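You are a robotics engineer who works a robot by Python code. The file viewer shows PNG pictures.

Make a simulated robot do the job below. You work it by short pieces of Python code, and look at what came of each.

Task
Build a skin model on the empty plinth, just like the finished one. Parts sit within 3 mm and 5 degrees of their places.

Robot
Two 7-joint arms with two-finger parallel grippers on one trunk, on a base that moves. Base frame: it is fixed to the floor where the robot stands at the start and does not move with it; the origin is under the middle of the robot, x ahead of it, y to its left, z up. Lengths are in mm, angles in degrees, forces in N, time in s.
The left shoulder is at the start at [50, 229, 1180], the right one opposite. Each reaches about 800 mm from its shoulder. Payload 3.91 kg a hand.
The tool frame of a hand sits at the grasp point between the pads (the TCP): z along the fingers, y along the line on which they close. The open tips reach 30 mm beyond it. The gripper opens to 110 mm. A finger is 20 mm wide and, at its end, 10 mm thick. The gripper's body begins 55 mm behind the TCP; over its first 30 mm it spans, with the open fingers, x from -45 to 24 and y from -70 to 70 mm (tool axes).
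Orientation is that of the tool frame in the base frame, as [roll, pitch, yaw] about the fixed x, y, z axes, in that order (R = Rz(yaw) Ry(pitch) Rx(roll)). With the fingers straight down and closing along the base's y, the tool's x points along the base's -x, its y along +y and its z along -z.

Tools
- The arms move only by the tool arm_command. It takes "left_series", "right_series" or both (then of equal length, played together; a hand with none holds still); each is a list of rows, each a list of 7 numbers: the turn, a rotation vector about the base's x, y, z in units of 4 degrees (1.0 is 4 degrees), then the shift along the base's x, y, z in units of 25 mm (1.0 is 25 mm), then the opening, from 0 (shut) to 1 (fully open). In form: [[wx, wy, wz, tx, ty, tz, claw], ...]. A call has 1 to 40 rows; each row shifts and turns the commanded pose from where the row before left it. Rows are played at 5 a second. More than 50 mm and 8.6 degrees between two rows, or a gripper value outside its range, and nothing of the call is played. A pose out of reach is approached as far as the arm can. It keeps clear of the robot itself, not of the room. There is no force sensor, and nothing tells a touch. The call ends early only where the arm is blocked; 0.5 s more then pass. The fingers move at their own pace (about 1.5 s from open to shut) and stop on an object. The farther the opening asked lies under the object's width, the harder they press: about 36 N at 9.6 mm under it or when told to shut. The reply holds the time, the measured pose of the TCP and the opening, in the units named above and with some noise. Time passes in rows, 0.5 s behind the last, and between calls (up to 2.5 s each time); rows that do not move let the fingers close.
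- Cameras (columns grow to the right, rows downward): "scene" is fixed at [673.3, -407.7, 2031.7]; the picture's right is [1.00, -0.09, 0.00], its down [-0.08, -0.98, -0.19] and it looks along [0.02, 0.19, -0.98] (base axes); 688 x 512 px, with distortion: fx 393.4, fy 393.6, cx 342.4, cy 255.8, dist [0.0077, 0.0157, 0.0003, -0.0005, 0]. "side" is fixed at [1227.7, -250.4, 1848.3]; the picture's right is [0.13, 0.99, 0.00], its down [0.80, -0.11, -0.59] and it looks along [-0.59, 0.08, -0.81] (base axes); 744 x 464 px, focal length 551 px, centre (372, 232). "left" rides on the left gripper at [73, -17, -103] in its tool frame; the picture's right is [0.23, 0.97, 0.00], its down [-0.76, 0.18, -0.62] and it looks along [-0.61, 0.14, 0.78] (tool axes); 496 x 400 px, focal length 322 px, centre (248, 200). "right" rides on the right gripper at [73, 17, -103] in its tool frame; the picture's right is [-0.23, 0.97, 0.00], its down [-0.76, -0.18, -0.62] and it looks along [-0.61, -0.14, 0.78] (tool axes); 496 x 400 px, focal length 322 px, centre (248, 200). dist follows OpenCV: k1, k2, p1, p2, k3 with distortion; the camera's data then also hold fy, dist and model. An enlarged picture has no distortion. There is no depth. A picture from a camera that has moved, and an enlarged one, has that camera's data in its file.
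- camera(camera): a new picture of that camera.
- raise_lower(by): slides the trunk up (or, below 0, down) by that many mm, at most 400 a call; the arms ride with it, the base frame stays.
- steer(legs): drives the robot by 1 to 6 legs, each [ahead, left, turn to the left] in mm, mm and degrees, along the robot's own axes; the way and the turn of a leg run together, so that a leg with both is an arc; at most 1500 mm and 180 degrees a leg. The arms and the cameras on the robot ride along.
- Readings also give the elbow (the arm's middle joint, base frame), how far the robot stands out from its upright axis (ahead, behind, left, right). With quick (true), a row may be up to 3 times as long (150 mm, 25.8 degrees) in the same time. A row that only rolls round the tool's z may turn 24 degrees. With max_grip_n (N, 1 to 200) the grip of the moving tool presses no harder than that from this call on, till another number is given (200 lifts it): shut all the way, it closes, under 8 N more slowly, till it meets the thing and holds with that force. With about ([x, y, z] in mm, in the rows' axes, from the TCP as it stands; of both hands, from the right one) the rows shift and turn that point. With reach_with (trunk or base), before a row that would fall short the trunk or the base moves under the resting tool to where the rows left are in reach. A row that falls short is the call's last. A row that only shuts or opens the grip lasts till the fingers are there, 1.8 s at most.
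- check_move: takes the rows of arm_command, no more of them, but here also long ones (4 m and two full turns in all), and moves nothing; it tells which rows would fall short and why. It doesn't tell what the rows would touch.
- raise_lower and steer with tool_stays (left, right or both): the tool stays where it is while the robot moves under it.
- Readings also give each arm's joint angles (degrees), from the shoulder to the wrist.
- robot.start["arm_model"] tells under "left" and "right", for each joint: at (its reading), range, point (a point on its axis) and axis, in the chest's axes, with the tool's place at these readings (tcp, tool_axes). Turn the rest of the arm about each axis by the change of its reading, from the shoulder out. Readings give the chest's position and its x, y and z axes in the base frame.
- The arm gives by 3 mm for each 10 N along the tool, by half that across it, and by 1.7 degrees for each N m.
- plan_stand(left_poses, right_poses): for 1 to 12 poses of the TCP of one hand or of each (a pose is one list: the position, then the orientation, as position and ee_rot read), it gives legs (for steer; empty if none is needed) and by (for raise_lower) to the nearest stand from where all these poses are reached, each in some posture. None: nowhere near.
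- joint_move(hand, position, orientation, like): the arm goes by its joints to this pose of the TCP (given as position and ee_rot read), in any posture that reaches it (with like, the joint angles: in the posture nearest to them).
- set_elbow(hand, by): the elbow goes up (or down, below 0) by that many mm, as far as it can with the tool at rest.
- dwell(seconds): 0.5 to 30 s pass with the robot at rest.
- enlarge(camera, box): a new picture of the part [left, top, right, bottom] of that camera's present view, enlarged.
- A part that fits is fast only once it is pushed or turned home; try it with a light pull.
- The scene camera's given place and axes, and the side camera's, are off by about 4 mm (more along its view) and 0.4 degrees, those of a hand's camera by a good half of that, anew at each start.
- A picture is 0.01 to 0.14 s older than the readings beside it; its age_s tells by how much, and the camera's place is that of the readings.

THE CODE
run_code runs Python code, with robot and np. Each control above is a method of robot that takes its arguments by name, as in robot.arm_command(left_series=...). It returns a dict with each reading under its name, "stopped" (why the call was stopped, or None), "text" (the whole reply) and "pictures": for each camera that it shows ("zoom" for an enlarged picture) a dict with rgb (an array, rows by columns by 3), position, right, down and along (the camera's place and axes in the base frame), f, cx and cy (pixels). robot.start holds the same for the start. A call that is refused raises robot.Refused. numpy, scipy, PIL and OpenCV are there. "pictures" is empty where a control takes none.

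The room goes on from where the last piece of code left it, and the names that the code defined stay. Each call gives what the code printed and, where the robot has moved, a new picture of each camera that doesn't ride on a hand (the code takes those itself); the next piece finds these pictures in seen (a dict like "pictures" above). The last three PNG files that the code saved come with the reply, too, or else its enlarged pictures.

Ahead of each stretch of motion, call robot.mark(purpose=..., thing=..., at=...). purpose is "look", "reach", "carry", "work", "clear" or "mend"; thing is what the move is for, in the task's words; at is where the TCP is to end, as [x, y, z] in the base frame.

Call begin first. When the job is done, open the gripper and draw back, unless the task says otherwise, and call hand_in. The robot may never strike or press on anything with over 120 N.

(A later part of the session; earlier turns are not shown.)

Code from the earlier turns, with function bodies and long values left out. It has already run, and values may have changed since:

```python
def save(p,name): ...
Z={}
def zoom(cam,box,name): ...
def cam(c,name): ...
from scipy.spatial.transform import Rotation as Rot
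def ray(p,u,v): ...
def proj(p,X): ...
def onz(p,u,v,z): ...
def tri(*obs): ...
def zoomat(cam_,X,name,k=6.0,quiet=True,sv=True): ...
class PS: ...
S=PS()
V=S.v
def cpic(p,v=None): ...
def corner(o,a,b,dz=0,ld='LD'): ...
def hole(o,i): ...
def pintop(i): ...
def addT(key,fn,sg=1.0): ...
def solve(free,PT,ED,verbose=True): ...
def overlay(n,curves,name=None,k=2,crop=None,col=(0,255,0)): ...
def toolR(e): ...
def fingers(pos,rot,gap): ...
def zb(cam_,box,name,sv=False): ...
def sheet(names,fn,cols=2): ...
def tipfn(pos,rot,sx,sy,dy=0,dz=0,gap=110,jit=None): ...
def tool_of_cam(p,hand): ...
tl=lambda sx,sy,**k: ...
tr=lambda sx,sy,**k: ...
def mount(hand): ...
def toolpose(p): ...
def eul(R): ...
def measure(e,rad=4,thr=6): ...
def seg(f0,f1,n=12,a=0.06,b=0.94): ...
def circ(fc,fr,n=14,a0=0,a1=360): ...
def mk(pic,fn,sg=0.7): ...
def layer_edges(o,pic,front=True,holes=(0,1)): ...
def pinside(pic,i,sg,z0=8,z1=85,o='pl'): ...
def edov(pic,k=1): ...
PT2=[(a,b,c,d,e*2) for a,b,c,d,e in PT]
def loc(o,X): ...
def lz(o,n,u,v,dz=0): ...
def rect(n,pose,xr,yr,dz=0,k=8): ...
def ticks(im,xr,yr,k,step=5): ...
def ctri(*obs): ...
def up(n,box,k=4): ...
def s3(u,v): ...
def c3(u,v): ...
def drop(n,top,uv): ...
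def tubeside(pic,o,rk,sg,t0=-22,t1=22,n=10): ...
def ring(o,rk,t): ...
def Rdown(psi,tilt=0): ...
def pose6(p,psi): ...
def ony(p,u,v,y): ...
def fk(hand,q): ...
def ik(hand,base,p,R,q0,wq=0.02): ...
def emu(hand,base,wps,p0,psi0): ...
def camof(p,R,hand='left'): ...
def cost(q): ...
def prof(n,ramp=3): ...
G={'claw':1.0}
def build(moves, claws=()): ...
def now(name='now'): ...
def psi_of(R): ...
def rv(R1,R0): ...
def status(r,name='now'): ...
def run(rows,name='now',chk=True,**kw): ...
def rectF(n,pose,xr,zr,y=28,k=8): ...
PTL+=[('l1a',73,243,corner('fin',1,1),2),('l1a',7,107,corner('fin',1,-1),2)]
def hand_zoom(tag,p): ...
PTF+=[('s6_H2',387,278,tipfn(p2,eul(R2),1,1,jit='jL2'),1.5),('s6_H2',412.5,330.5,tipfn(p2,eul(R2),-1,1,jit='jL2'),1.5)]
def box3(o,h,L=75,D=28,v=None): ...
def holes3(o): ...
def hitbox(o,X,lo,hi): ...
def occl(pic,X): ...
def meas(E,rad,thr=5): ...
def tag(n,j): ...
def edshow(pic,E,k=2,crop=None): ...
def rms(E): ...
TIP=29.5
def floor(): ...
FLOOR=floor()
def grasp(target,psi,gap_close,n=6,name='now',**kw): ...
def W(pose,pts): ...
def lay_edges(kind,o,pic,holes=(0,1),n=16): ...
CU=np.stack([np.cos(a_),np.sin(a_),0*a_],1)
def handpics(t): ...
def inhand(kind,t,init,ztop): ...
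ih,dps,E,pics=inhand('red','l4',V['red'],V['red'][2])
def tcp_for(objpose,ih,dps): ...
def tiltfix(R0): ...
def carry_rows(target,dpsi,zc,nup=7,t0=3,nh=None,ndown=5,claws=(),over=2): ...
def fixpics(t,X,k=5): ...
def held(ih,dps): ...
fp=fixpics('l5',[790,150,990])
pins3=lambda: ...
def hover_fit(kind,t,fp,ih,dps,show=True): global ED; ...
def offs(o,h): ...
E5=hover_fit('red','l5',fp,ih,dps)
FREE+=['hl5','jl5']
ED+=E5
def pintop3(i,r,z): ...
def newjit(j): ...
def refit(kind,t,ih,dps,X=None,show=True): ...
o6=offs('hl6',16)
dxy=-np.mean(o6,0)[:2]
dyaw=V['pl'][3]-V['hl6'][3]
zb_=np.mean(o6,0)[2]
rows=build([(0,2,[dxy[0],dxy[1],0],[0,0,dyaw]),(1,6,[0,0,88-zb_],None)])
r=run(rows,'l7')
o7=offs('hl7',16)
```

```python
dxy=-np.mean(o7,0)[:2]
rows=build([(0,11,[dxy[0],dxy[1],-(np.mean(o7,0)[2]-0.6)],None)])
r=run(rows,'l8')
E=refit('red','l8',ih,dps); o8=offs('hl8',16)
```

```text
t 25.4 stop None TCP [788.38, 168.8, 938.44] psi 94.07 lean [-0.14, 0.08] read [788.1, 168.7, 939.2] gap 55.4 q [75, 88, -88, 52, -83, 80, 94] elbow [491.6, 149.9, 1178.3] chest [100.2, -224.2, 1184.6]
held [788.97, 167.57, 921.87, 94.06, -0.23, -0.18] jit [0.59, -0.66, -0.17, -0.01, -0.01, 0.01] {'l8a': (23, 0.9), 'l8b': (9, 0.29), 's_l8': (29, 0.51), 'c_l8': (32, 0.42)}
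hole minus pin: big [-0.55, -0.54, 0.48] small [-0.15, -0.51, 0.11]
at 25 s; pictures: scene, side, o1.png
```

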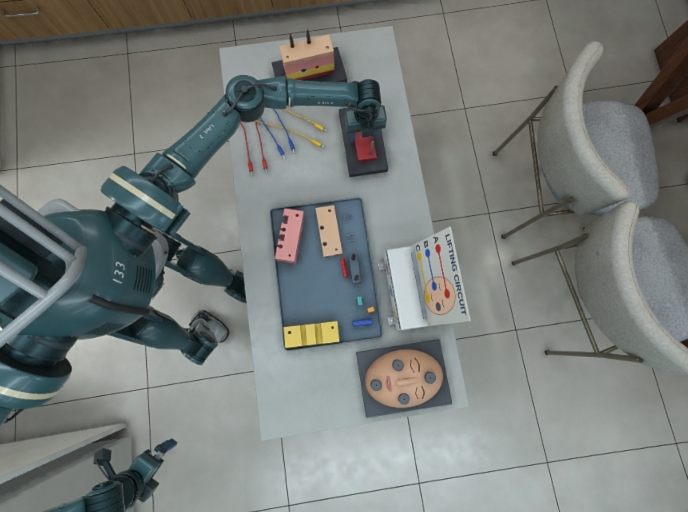

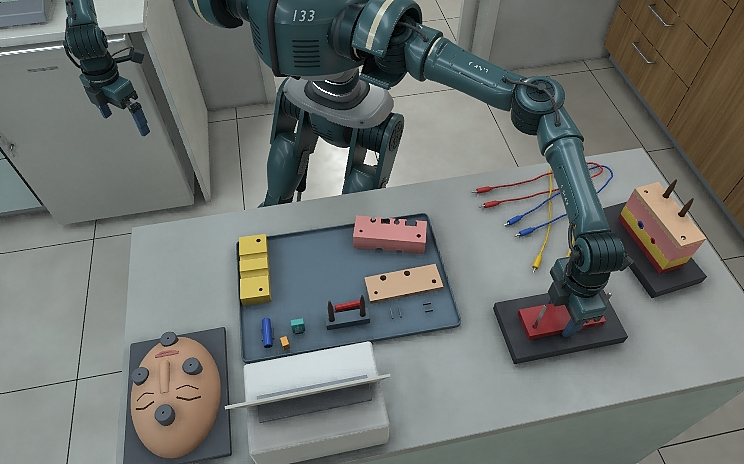

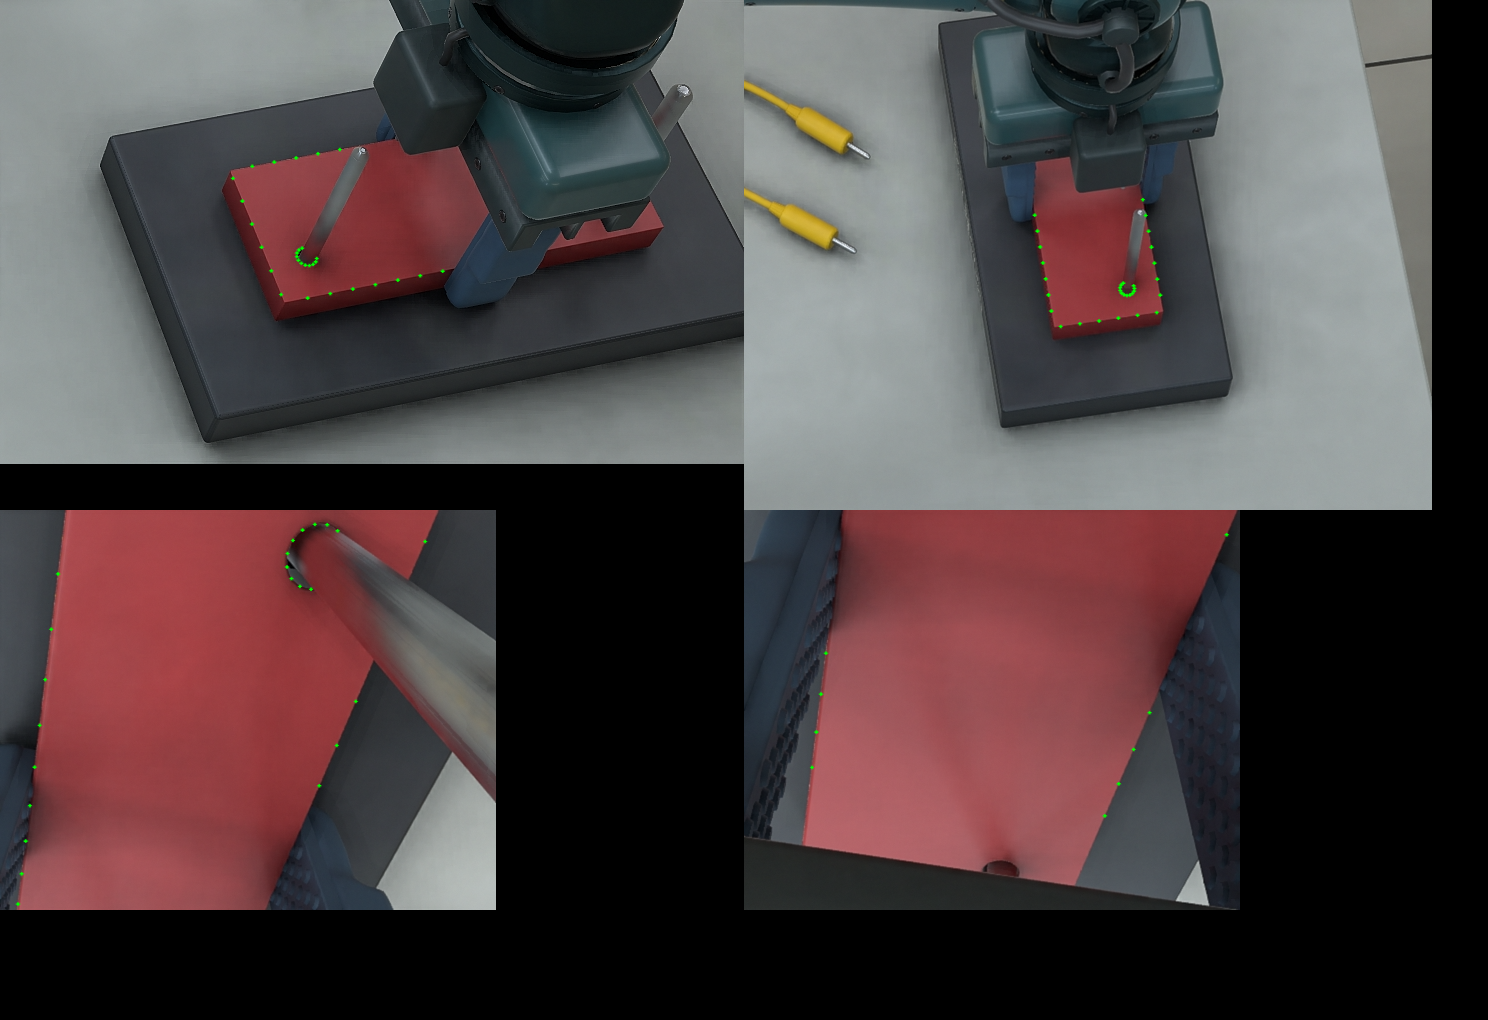

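```python
PLZ=V['hl8'][2]-16
zoomat('side',[780,-420,890],'s_rim',sv=False); zoomat('scene',[780,-420,890],'c_rim',sv=False)
ims=[]
for n in('s_rim','c_rim'):
    ims.append(ticks(rect(n,np.array([760,-420,893,0.]),(-10,50),(-35,25),k=8),(-10,50),(-35,25),8))
sheet(ims,'o1.png')
zb('side',[215,325,401,441],'s_dev'); zb('scene',[365,215,480,340],'c_dev'); sheet(['s_dev','c_dev'],'o2.png')
```

```text
at 25 s; pictures: o1.png, o2.png
```

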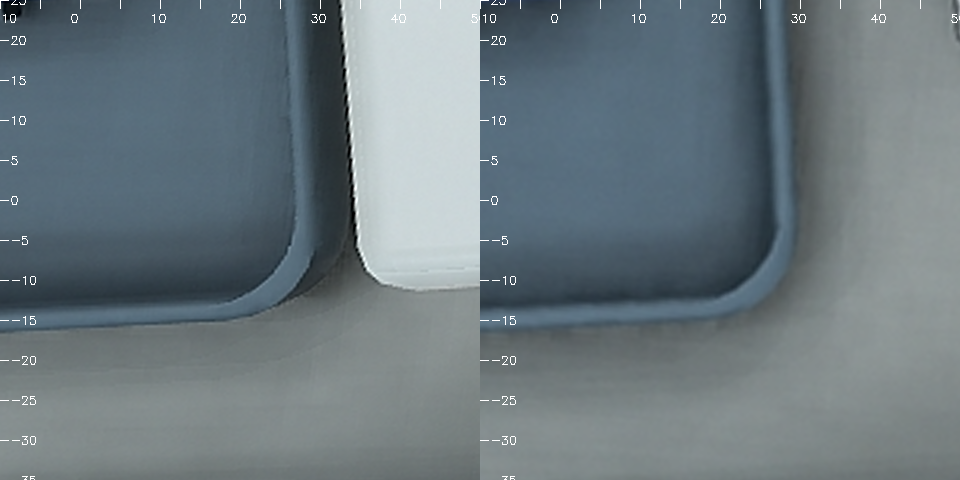

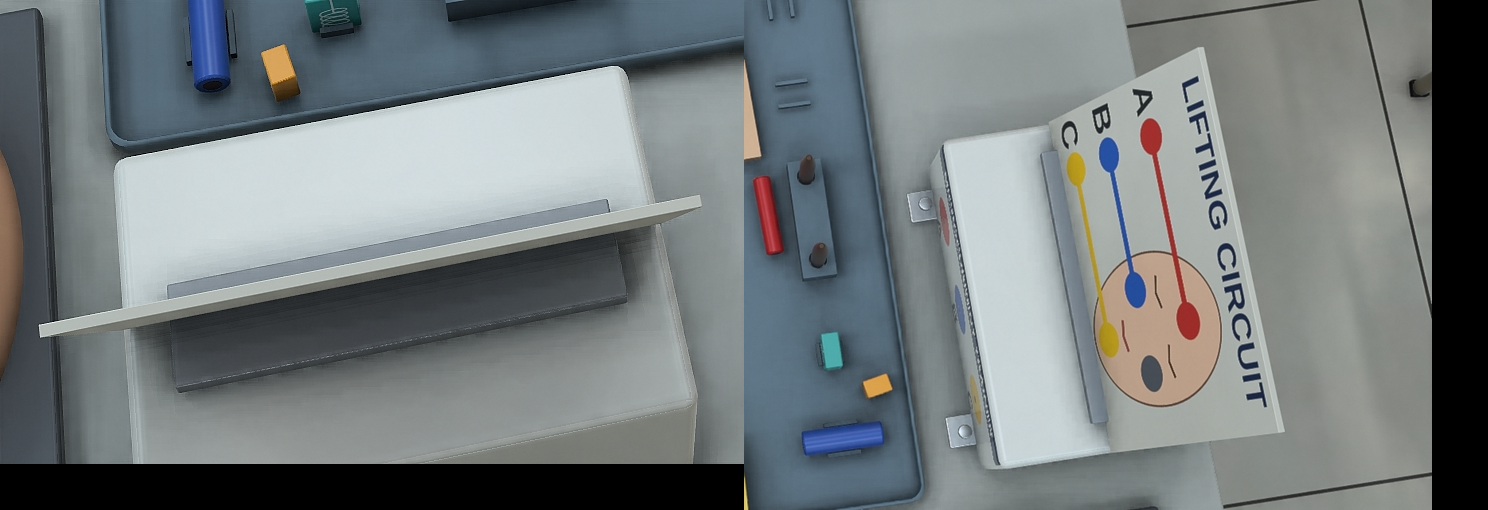

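```python
print('box',ctri(('s_dev',622,67),('c_dev',203,143)),ctri(('s_dev',117,160),('c_dev',256,466)),'card foot',ctri(('s_dev',608,200),('c_dev',298,154)),ctri(('s_dev',167,286),('c_dev',348,423)))
def truepose(t):
    j=V['j'+t]; p,R,_=Z[t+'a']['tool']; c=p+R@mount('left')[0]; Rj=Rot.from_rotvec(np.radians(j[3:])).as_matrix()
    return c+j[:3]+Rj@(p-c),Rj@R
G['c'],Rc=truepose('l8'); G['psi']=psi_of(Rc); print(G['c'],G['psi'])
def runc(rows,name='now',**kw):
    r=run(rows,name,**kw)
    if r is not None:
        G['c']=G['c']+rows[:,3:6].sum(0)*25; G['psi']=G['psi']+rows[:,2].sum()*4
        print('   expected',np.round(G['c'],2).tolist(),round(G['psi']%360,2))
    return r
def travel(target,dpsi,zc,nup=7,t0=3,nh=None,ndown=6,claws=(),over=3,s0=0):
    p0=G['c']; d=np.array(target)-p0; L=np.hypot(d[0],d[1])
    nh=nh or int(max(np.ceil(L/41)+3,np.ceil(abs(dpsi)/8.2)+3))
    mv=[(s0,nup,[0,0,zc-p0[2]],None),(s0+t0,nh,[d[0],d[1],0],[0,0,dpsi]),(s0+t0+nh-over,ndown,[0,0,target[2]-zc],None)]
    rows=build(mv,claws); return rows,p0+np.cumsum(rows[:,3:6],0)*25
def turn(psi,near): return (psi-G['psi']-near+180)%360-180+near
def release(gap,thing,n=1):
    robot.mark(purpose='clear',thing=thing,at=[float(a) for a in G['c']+[0,0,100]])
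    return runc(build([],[(0,n,gap)]),chk=False)
def let_go(gap,thing,rows,path,nclear,nxt,at,name):
    # one flowing series, split only for the mark
    pass
pre=np.r_[V['yel'][:2],V['yel'][2]+25+TIP]
dpsi=turn(V['yel'][3]+180,-90)
rows,path=travel(pre,dpsi,1060,nup=6,t0=5,ndown=8,over=6,s0=1,claws=[(0,1,68)])
print(dpsi); print(path)
```

```text
box (array([ 818.9, -199.9,  974.3]), [0.5, 0.5]) (array([ 831.2, -414.8,  972. ]), [0.1, 0.1]) card foot (array([ 880.1, -213.8,  981.2]), [0.6, 0.6]) (array([ 891.9, -392.8,  981.3]), [0.2, 0.2])
[789.  168.1 938.3] 94.0782465025572
-92.5161304509868
[[ 789.   168.1  938.3]
 [ 789.   168.1  943.1]
 [ 789.   168.1  964.7]
 [ 789.   168.1  999.1]
 [ 789.   168.1 1033.6]
 [ 789.   168.1 1055.2]
 [ 787.3  163.2 1060. ]
 [ 779.6  140.8 1060. ]
 [ 767.4  105.2 1060. ]
 [ 754.4   67.6 1060. ]
 [ 741.5   30.1 1060. ]
 [ 728.6   -7.5 1060. ]
 [ 715.7  -45.  1060. ]
 [ 702.7  -82.6 1060. ]
 [ 689.8 -120.1 1060. ]
 [ 676.9 -157.7 1060. ]
 [ 664.  -195.2 1060. ]
 [ 651.  -232.8 1060. ]
 [ 638.1 -270.3 1057.7]
 [ 625.2 -307.9 1047.3]
 [ 612.3 -345.5 1030.7]
 [ 600.  -381.1 1013.2]
 [ 592.3 -403.4  995.7]
 [ 590.6 -408.4  979.1]
 [ 590.6 -408.4  968.7]
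 [ 590.6 -408.4  966.4]]
at 25 s; pictures: none, as the robot has not moved
```

```python
def clear(gap,z,thing,n=6,name='now',nopen=1):
    robot.mark(purpose='clear',thing=thing,at=[float(G['c'][0]),float(G['c'][1]),float(z)])
    return runc(build([(nopen,n,[0,0,z-G['c'][2]],None)],[(0,nopen,gap)]),name)
def reach(pre,dpsi,thing,at,name,zc=None,claws=(),ndown=8,over=6,nh=None):
    zc=zc or G['c'][2]
    rows,path=travel(pre,dpsi,zc,nup=4,t0=0,ndown=ndown,over=over,claws=claws,nh=nh)
    robot.mark(purpose='reach',thing=thing,at=[float(a) for a in at])
    return runc(rows,name)
r=clear(68,1050,'red bottom layer')
r=reach(pre,dpsi,'yellow fat layer',[pre[0],pre[1],896+TIP],'l9')
def tray_fit(kind,t,fixed=False):
    newjit('j'+t); hp=handpics(t); E=sum([lay_edges(kind,kind,p) for p in hp],[])
    for rad in(12,5,2.5): meas(E,rad); solve(['j'+t],[],E,False)
    tp,R=truepose(t); print('true TCP',np.round(tp,2).tolist(),round(psi_of(R),2),'lean',np.round(np.degrees(R[:2,2]),2).tolist(),'jit',np.round(V['j'+t],2).tolist(),rms(E))
    return E,hp,tp,R
E9,hp,tp,R=tray_fit('yel','l9')
sheet([edshow(p,E9,1) for p in hp],'o1.png')
```

```text
t 27.4 stop None TCP [788.46, 169.26, 1050.41] psi 94.15 lean [-0.16, 0.1] read [787.2, 170.4, 1050.5] gap 68.3 q [87, 88, -73, 52, -99, 101, 94] elbow [493.5, 150.8, 1188.4] chest [100.0, -224.3, 1184.5]
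   expected [789.01, 168.12, 1050.0] 94.08
t 31.7 stop None TCP [591.94, -409.24, 965.81] psi 1.77 lean [0.01, 0.22] read [590.6, -408.5, 966.4] gap 68.3 q [81, 35, -84, 91, -97, 92, 95] elbow [585.8, -108.9, 1152.6] chest [99.3, -225.8, 1187.5]
   expected [590.62, -408.38, 966.42] 1.56
true TCP [590.81, -409.73, 966.3] 1.81 lean [-0.04, 0.21] jit [-1.06, -0.4, 0.42, -0.01, 0.05, 0.05] {'l9a': (25, 0.14), 'l9b': (40, 0.17)}
at 32 s; pictures: scene, side, o1.png
```

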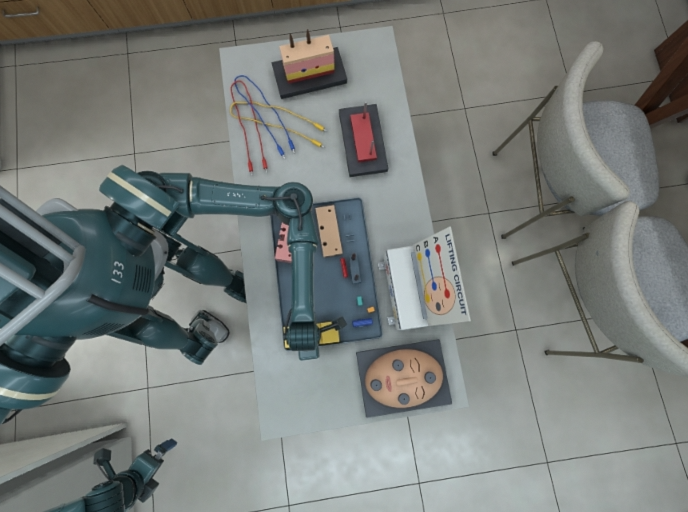

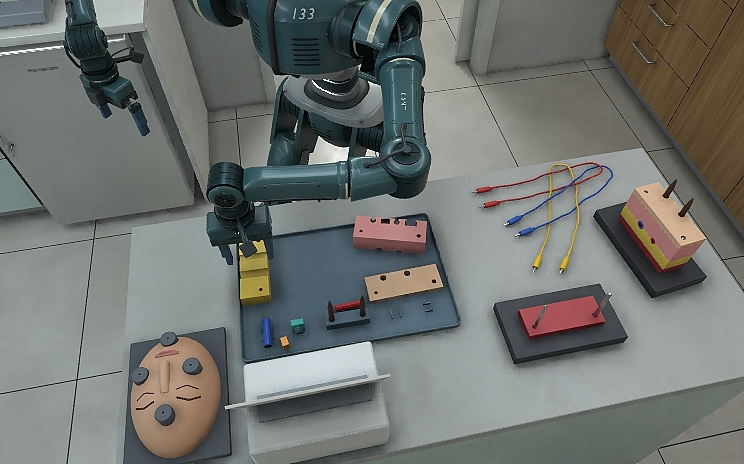

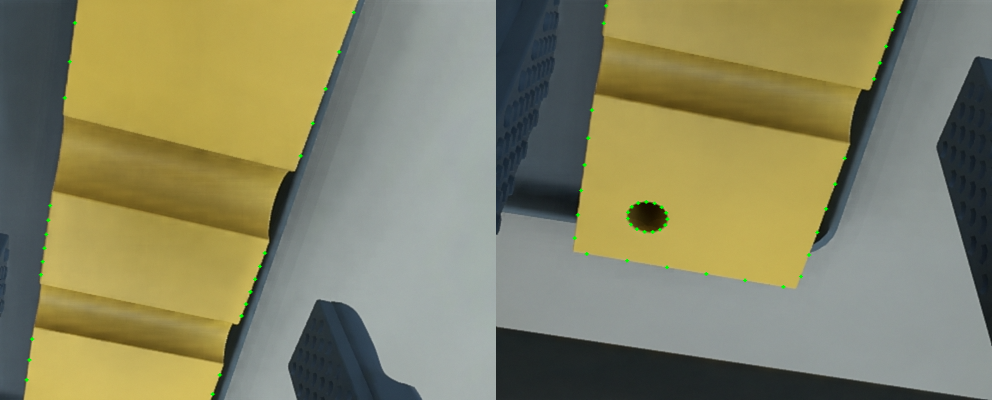

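```python
def rest_fit(kind,t,top,holes=()):
    fp=fixpics(t,np.r_[V['pl'][:2],top],k=6); o='rest_'+kind
    S.add(o,[V['pl'][0],V['pl'][1],top,V['pl'][3],0,0],[2,2,2,1,.3,.3])
    E=sum([lay_edges(kind,o,p,holes) for p in fp],[])
    for rad in(4,2): meas(E,rad); solve([o],[],E,False)
    print(kind,'rests at',np.round(V[o],2).tolist(),'local',np.round(loc('pl',V[o][:3]),2).tolist(),rms(E)); return E,fp
Er,fp=rest_fit('red','r1',PLZ+16)
def graspc(target,psi,gap_close,n=6,name='now',**kw):
    d=np.array(target)-G['c']
    rows=build([(0,max(2,n-2),[d[0],d[1],0],[0,0,turn(psi,0)]),(0,n,[0,0,d[2]],None)],[(n+1,1,gap_close)])
    rows=np.vstack([rows,[0,0,0,0,0,0,rows[-1,6]]])
    return runc(rows,name,**kw)
G['c'],G['psi']=tp,psi_of(R)
g=W(V['yel'],[-1.5,0,0]); g[2]=896+TIP
r=graspc(g,V['yel'][3]+180,45,name='l10')
ih,dps,E,pics=inhand('yel','l10',V['yel'],V['yel'][2]+G['p'][2]-G['c'][2])
sheet([edshow(p,E,1) for p in pics],'o1.png')
```

```text
red rests at [788.95, 167.57, 921.7, 94.04, -0.37, 0.01] local [-0.59, 0.47, 16.07] {'s_r1': (42, 0.2), 'c_r1': (43, 0.15)}
t 34.0 stop None TCP [591.51, -406.75, 925.1] psi 1.32 lean [0.02, 0.24] read [590.8, -406.1, 925.4] gap 55.7 q [78, 35, -85, 90, -100, 88, 94] elbow [584.9, -105.2, 1132.3] chest [99.3, -225.8, 1187.5]
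   expected [592.12, -408.34, 925.5] 1.56
in hand [-1.04, -0.02, 13.84] dpsi -179.9 {'l10a': (20, 0.51), 'l10b': (6, 0.33)}
at 34 s; pictures: scene, side, o1.png
```

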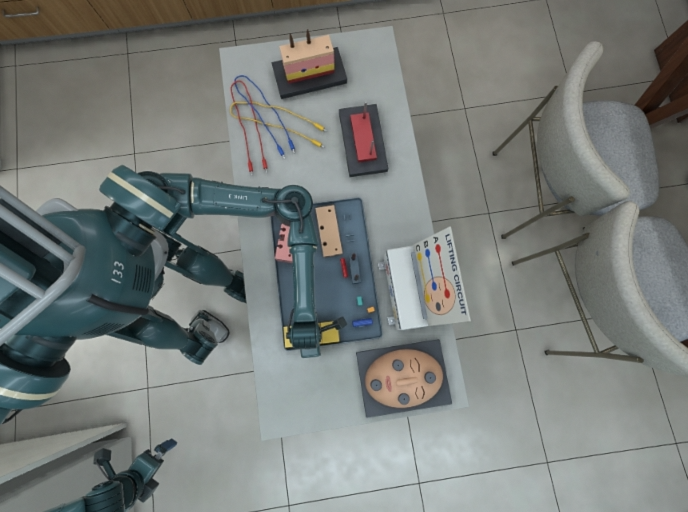

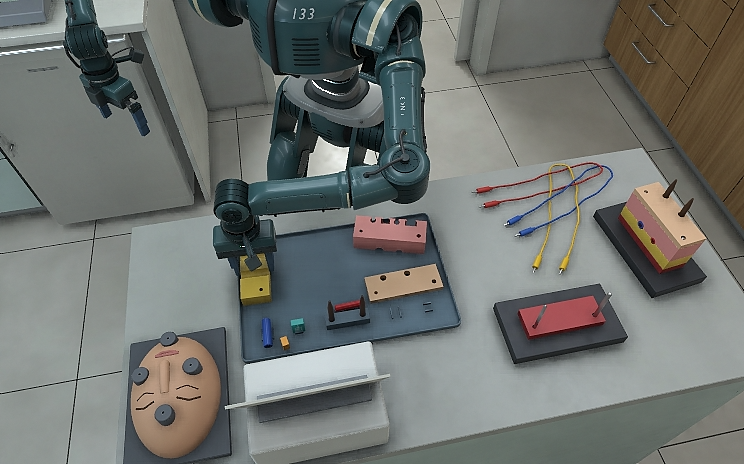

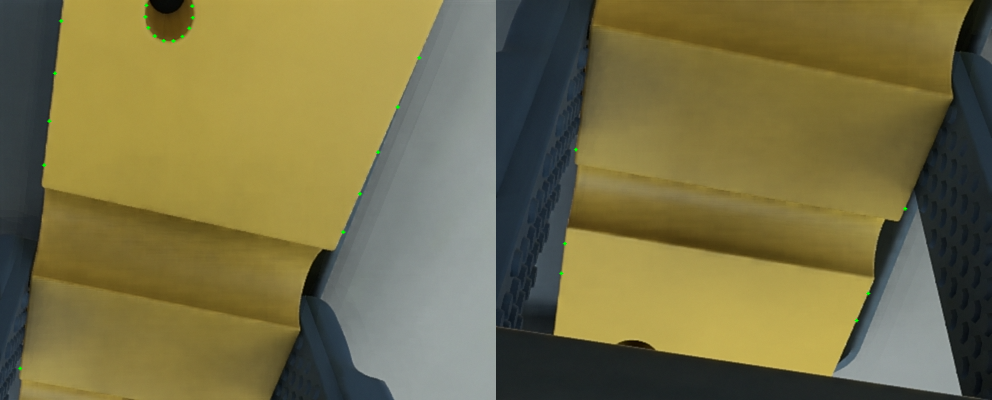

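```python
PLZ=V['rest_red'][2]-16; AIM=np.array([-0.15,-0.15])
G['c']=(G['c']+G['p']+np.array(r['left_position']))/3; G['psi']=(psi_of(G['R'])+G['psi'])/2
def carry_layer(kind,h,ih,dps,near,t,thing,seat):
    hov,psh=tcp_for([V['pl'][0]+AIM[0],V['pl'][1]+AIM[1],PLZ+103+h,V['pl'][3]],ih,dps)
    rows,path=travel(hov,turn(psh,near),hov[2]+22,nup=7,t0=3,ndown=4,over=2)
    robot.mark(purpose='carry',thing=thing,at=[float(hov[0]),float(hov[1]),float(seat+h+ih[2])])
    r=runc(rows,t)
    if r is None: return
    return check(kind,h,t,ih,dps)
def check(kind,h,t,ih,dps,show=True):
    E=refit(kind,t,ih,dps,show=show); o=offs('h'+t,h)
    G['c'],Rc=truepose(t); G['psi']=psi_of(Rc); print('true TCP',np.round(G['c'],2).tolist(),round(G['psi'],2)); return o
o=carry_layer('yel',28,ih,dps,-90,'l11','yellow fat layer onto the pins',PLZ+16)
```

```text
t 38.9 stop None TCP [790.85, 168.3, 1050.34] psi 273.87 lean [-0.14, -0.01] read [789.1, 166.6, 1050.7] gap 55.7 q [82, 88, -68, 51, -99, 101, -86] elbow [496.4, 148.3, 1188.0] chest [100.4, -225.2, 1183.9]
   expected [789.28, 167.0, 1050.54] 273.77
held [789.43, 168.2, 1036.29, 94.04, -0.03, 0.1] jit [-1.18, -0.96, 0.11, -0.02, 0.04, -0.02] {'l11a': (24, 0.37), 'l11b': (10, 0.77), 's_l11': (29, 0.17), 'c_l11': (29, 0.13)}
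hole minus pin: big [-0.11, -0.01, 102.57] small [0.23, 0.02, 102.77]
true TCP [789.61, 167.31, 1050.44] 273.85
at 39 s; pictures: scene, side, o1.png
```

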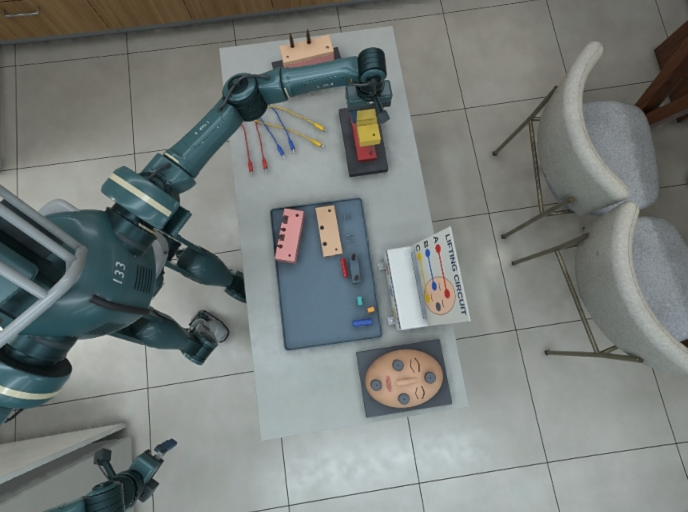

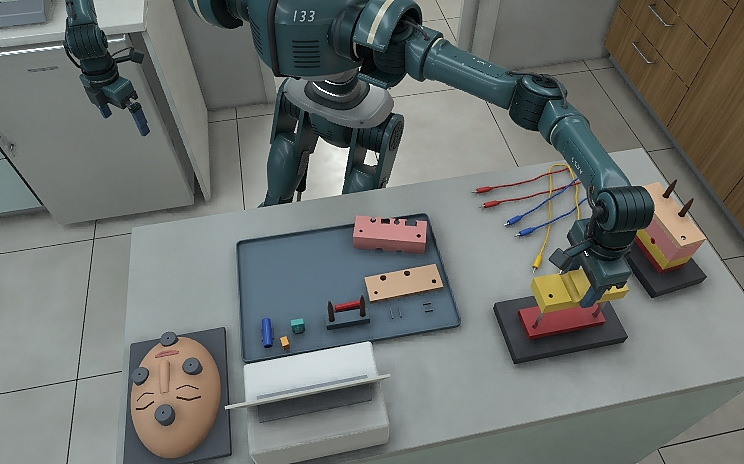

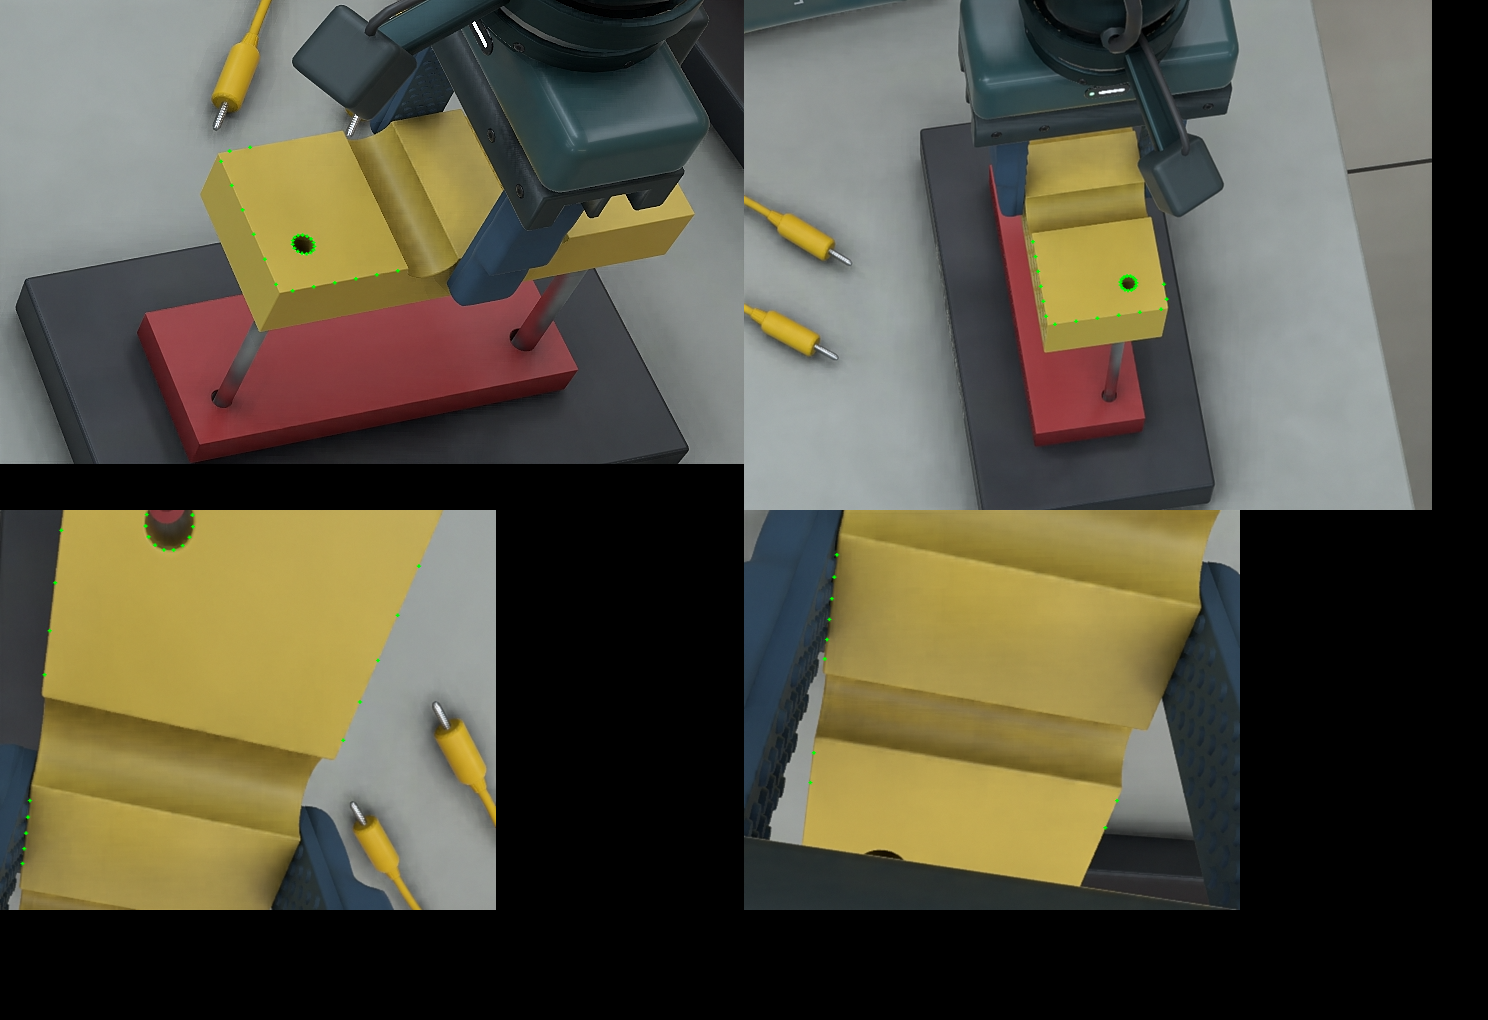

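```python
def lower_layer(kind,h,o,ho,seat,t,ff=(0.3,0.4)):
    m=np.mean(o,0); dxy=AIM-m[:2]; dyaw=V['pl'][3]-V[ho][3]; dz=V['pl'][2]+m[2]-seat-0.3
    n2=int(np.clip((dz-12)/9+3,3,12))
    if dz>20: mv=[(0,2,[dxy[0],dxy[1],0],[0,0,dyaw]),(0,7,[0,0,-14],None),(5,n2,[ff[0],ff[1],-(dz-14)],None)]
    else: mv=[(0,2,[dxy[0],dxy[1],0],[0,0,dyaw]),(0,8,[0,0,-dz],None)]
    r=runc(build(mv),t); return check(kind,h,t,ih,dps)
o=lower_layer('yel',28,o,'hl11',PLZ+16,'l12')
```

```text
t 42.3 stop None TCP [791.27, 165.77, 964.21] psi 273.45 lean [-0.15, -0.12] read [788.6, 166.9, 963.5] gap 55.7 q [70, 89, -76, 52, -86, 85, -85] elbow [488.6, 154.0, 1179.8] chest [100.4, -225.2, 1183.9]
   expected [789.7, 167.56, 964.14] 273.69
held [789.61, 167.73, 950.18, 93.51, -0.11, -0.04] jit [-1.36, 0.82, -0.06, 0.02, 0.06, -0.01] {'l12a': (20, 0.87), 'l12b': (10, 0.63), 's_l12': (24, 0.44), 'c_l12': (18, 0.13)}
hole minus pin: big [0.67, -0.48, 16.62] small [-0.09, -0.53, 16.54]
true TCP [789.81, 166.63, 964.2] 273.45
at 42 s; pictures: scene, side, o1.png
```

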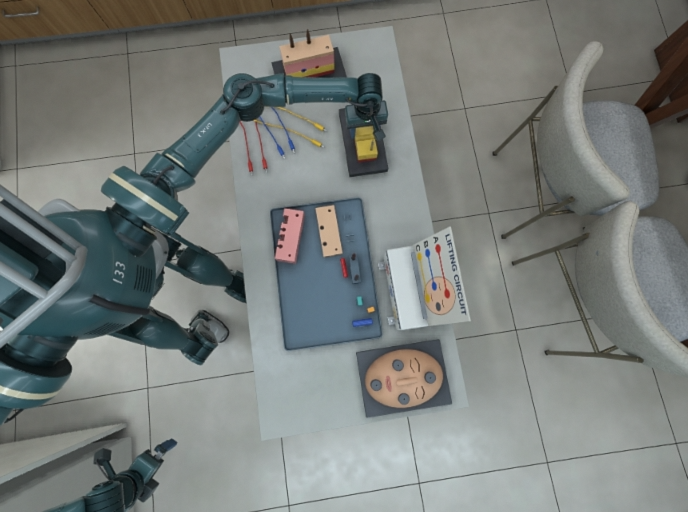

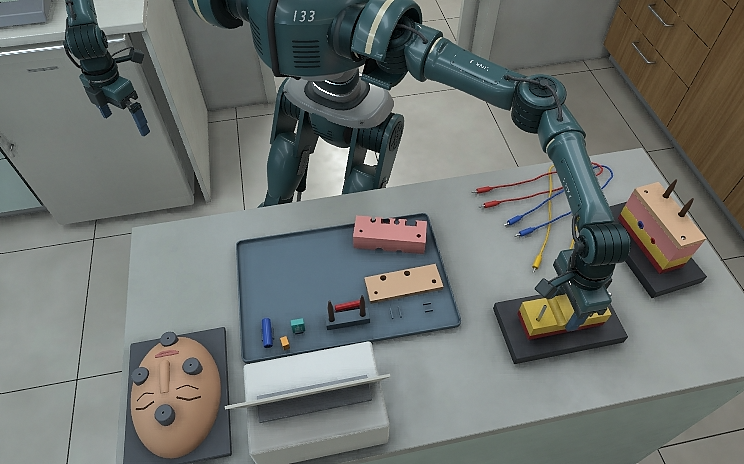

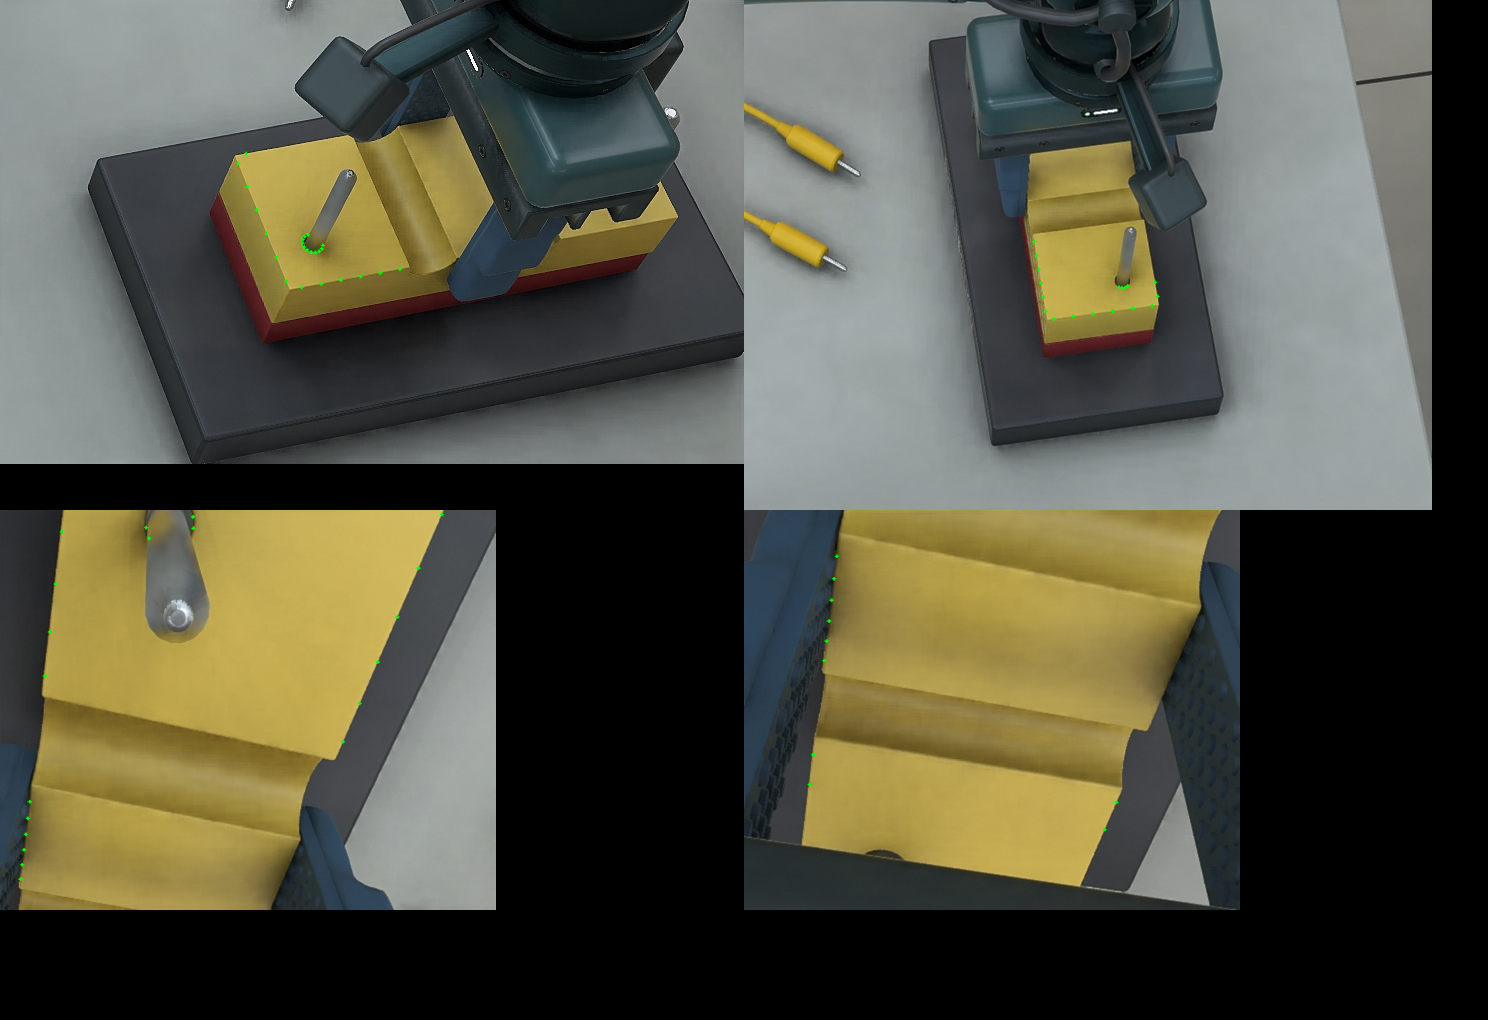

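```python
def disc(o,ax,rr_,a0=0,a1=360,n=14):
    a=np.radians(np.linspace(a0,a1,n,endpoint=False))
    return lambda v: W(v[o],np.stack([a*0+ax(v),rr_(v)*np.cos(a),rr_(v)*np.sin(a)],1))
S.add('dB',[28,4.65],[.5,.5]); S.add('dR',[28,3.5],[.5,.5])
def endsil(o,rk,sg,pic):
    # outline of a tube end as seen from nearly abeam: top or bottom half of the end face's rim
    c=cpic(Z[pic])['position']; l=loc(V[o],c); facing=(l[0]-sg*28)*sg>0
    th=np.degrees(np.arctan2(l[2],l[1]))+(180 if facing else 0)
    return disc(o,lambda v:sg*27.9,lambda v:v[rk][0]-1,th-35,th+45,8)
S.add('blue',V['blue'],[3,3,.3,2]); S.pr['blue'][0][2]=FLOOR+8.5
S.add('redt',V['redt'],[3,3,.3,2]); S.pr['redt'][0][2]=FLOOR+6.5
Eb=[mk(p,tubeside(p,'blue','rb',sg,t0,t1,5)) for p in('s6_small','c_small') for sg in(-1,1) for t0,t1 in((-25,-15),(15,25))]+[mk('c_small',endsil('blue','rb',sg,'c_small')) for sg in(-1,1)]+[mk('s6_small',disc('blue',lambda v:v['dB'][0],lambda v:v['dB'][1]))]
Er_=[mk(p,tubeside(p,'redt','rr',sg,-22,12)) for p in('s6_hair','c_small') for sg in(-1,1)]+[mk('c_small',endsil('redt','rr',sg,'c_small')) for sg in(-1,1)]
for rad in(3,2): meas(Eb+Er_,rad); solve(['blue','redt','rb','rr','dB'],[],Eb+Er_,rad==2)
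r=clear(68,1050,'yellow fat layer')
pre=np.r_[V['blue'][:2],V['blue'][2]+30+TIP]
r=reach(pre,turn(V['blue'][3],90),'blue tube (vein)',[pre[0],pre[1],890.2+TIP],'l13',claws=[(1,7,30)])
def tube_edges(o,rk,dk,pic,end=None,t0=-25,t1=25):
    E=[mk(pic,tubeside(pic,o,rk,sg,t0,t1,14)) for sg in(-1,1)]
    if end: E.append(mk(pic,disc(o,lambda v:end*v[dk][0],lambda v:v[dk][1])))
    return E
def handz(t,box):
    newjit('j'+t); zb('left',box,t+'a'); tag(t+'a','j'+t); return t+'a'
hp=handz('l13',[140,40,340,201])
def ringo(o,rk,t):
    a=np.linspace(0,2*np.pi,30); return W(V[o],np.stack([a*0+t,V[rk][0]*np.cos(a),V[rk][0]*np.sin(a)],1))
overlay(hp,[ringo('blue','rb',t) for t in(-28,28)],'o1.png'); save(Z['l13'],'o2.png')
```

```text
blue [735.57, -387.23, 892.51, 2.95] +- [0.14, 0.05, 0.26, 0.11]
redt [697.24, -225.47, 890.17, 95.88] +- [0.08, 0.13, 0.16, 0.27]
rb [8.34] +- [0.04]
rr [6.44] +- [0.05]
dB [28.29, 4.57] +- [0.21, 0.09]
cost 25.3 n 142
t 44.3 stop None TCP [791.27, 167.39, 1051.13] psi 273.41 lean [-0.12, -0.17] read [789.5, 167.6, 1050.0] gap 68.3 q [80, 88, -65, 51, -100, 101, -86] elbow [494.3, 147.3, 1185.1] chest [100.1, -225.3, 1183.9]
   expected [789.81, 166.63, 1050.0] 273.45
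t 48.4 stop None TCP [735.19, -386.99, 952.61] psi 3.14 lean [-0.01, 0.27] read [734.5, -387.4, 951.9] gap 29.7 q [77, 31, -72, 58, -105, 94, 66] elbow [580.2, -127.3, 1131.6] chest [100.0, -224.9, 1185.3]
   expected [735.57, -387.23, 952.01] 2.95
at 48 s; pictures: scene, side, o1.png, o2.png
```

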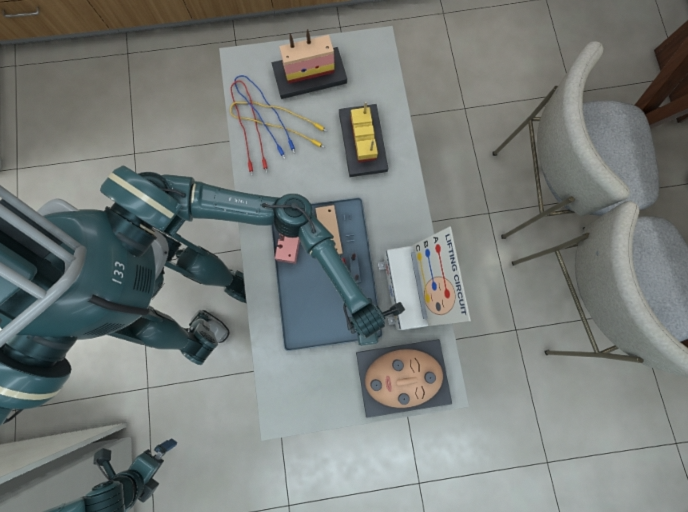

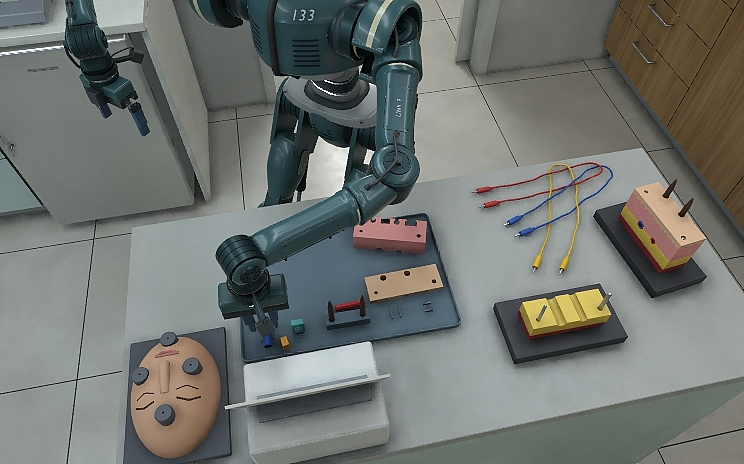

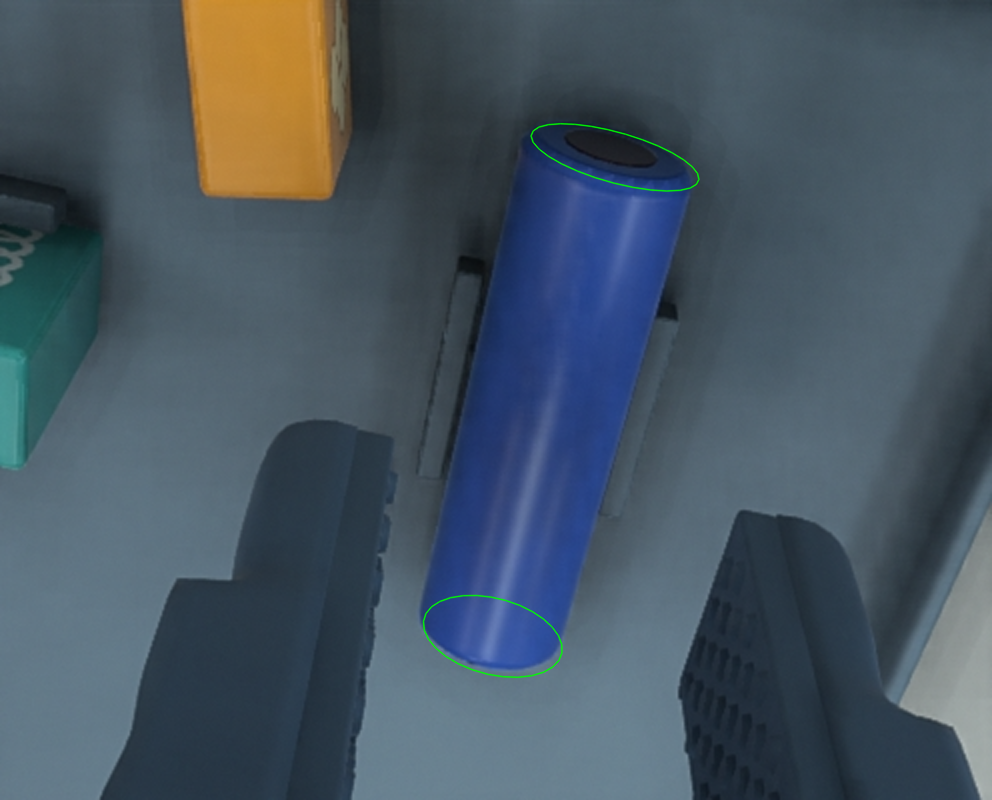

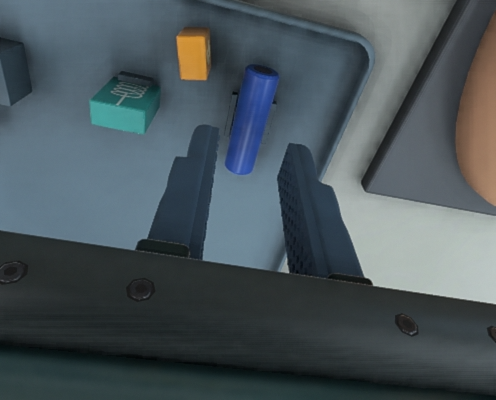

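```python
E13=tube_edges('blue','rb','dB',hp,1)
for rad in(8,3): meas(E13,rad); solve(['jl13'],[],E13,False)
tp,R=truepose('l13'); print(np.round(tp,2).tolist(),psi_of(R),rms(E13))
zb('left',[80,15,230,136],'l13g'); tag('l13g','jl13'); zb('left',[155,20,238,87],'l13o'); tag('l13o','jl13')
Ey,fp=rest_fit('yel','r2',PLZ+44)
G['c']=(tp+G['c'])/2; G['psi']=psi_of(R)
g=np.r_[V['blue'][:2],890.2+TIP]
r=graspc(g,V['blue'][3],9,name='l14')
hp=handz('l14',[140,40,400,250]); zoomat('side',g-[0,0,25],'s_l14',sv=False); tag('s_l14',None)
sheet(['l13g','l13o',hp,'s_l14'],'o1.png')
```

```text
[734.43, -387.87, 950.59] 3.1162159770979754 {'l13a': (41, 0.41)}
yel rests at [789.57, 167.89, 949.71, 93.55, -0.3, -0.02] local [-0.31, -0.17, 44.08] {'s_r2': (48, 0.2), 'c_r2': (47, 0.2)}
t 50.8 stop None TCP [735.83, -386.97, 921.34] psi 2.65 lean [0.0, 0.16] read [734.6, -387.0, 921.3] gap 15.8 q [74, 30, -73, 56, -106, 90, 65] elbow [576.9, -132.1, 1116.5] chest [100.0, -224.9, 1185.3]
   expected [735.57, -387.23, 919.7] 2.95
at 51 s; pictures: scene, side, o1.png
```

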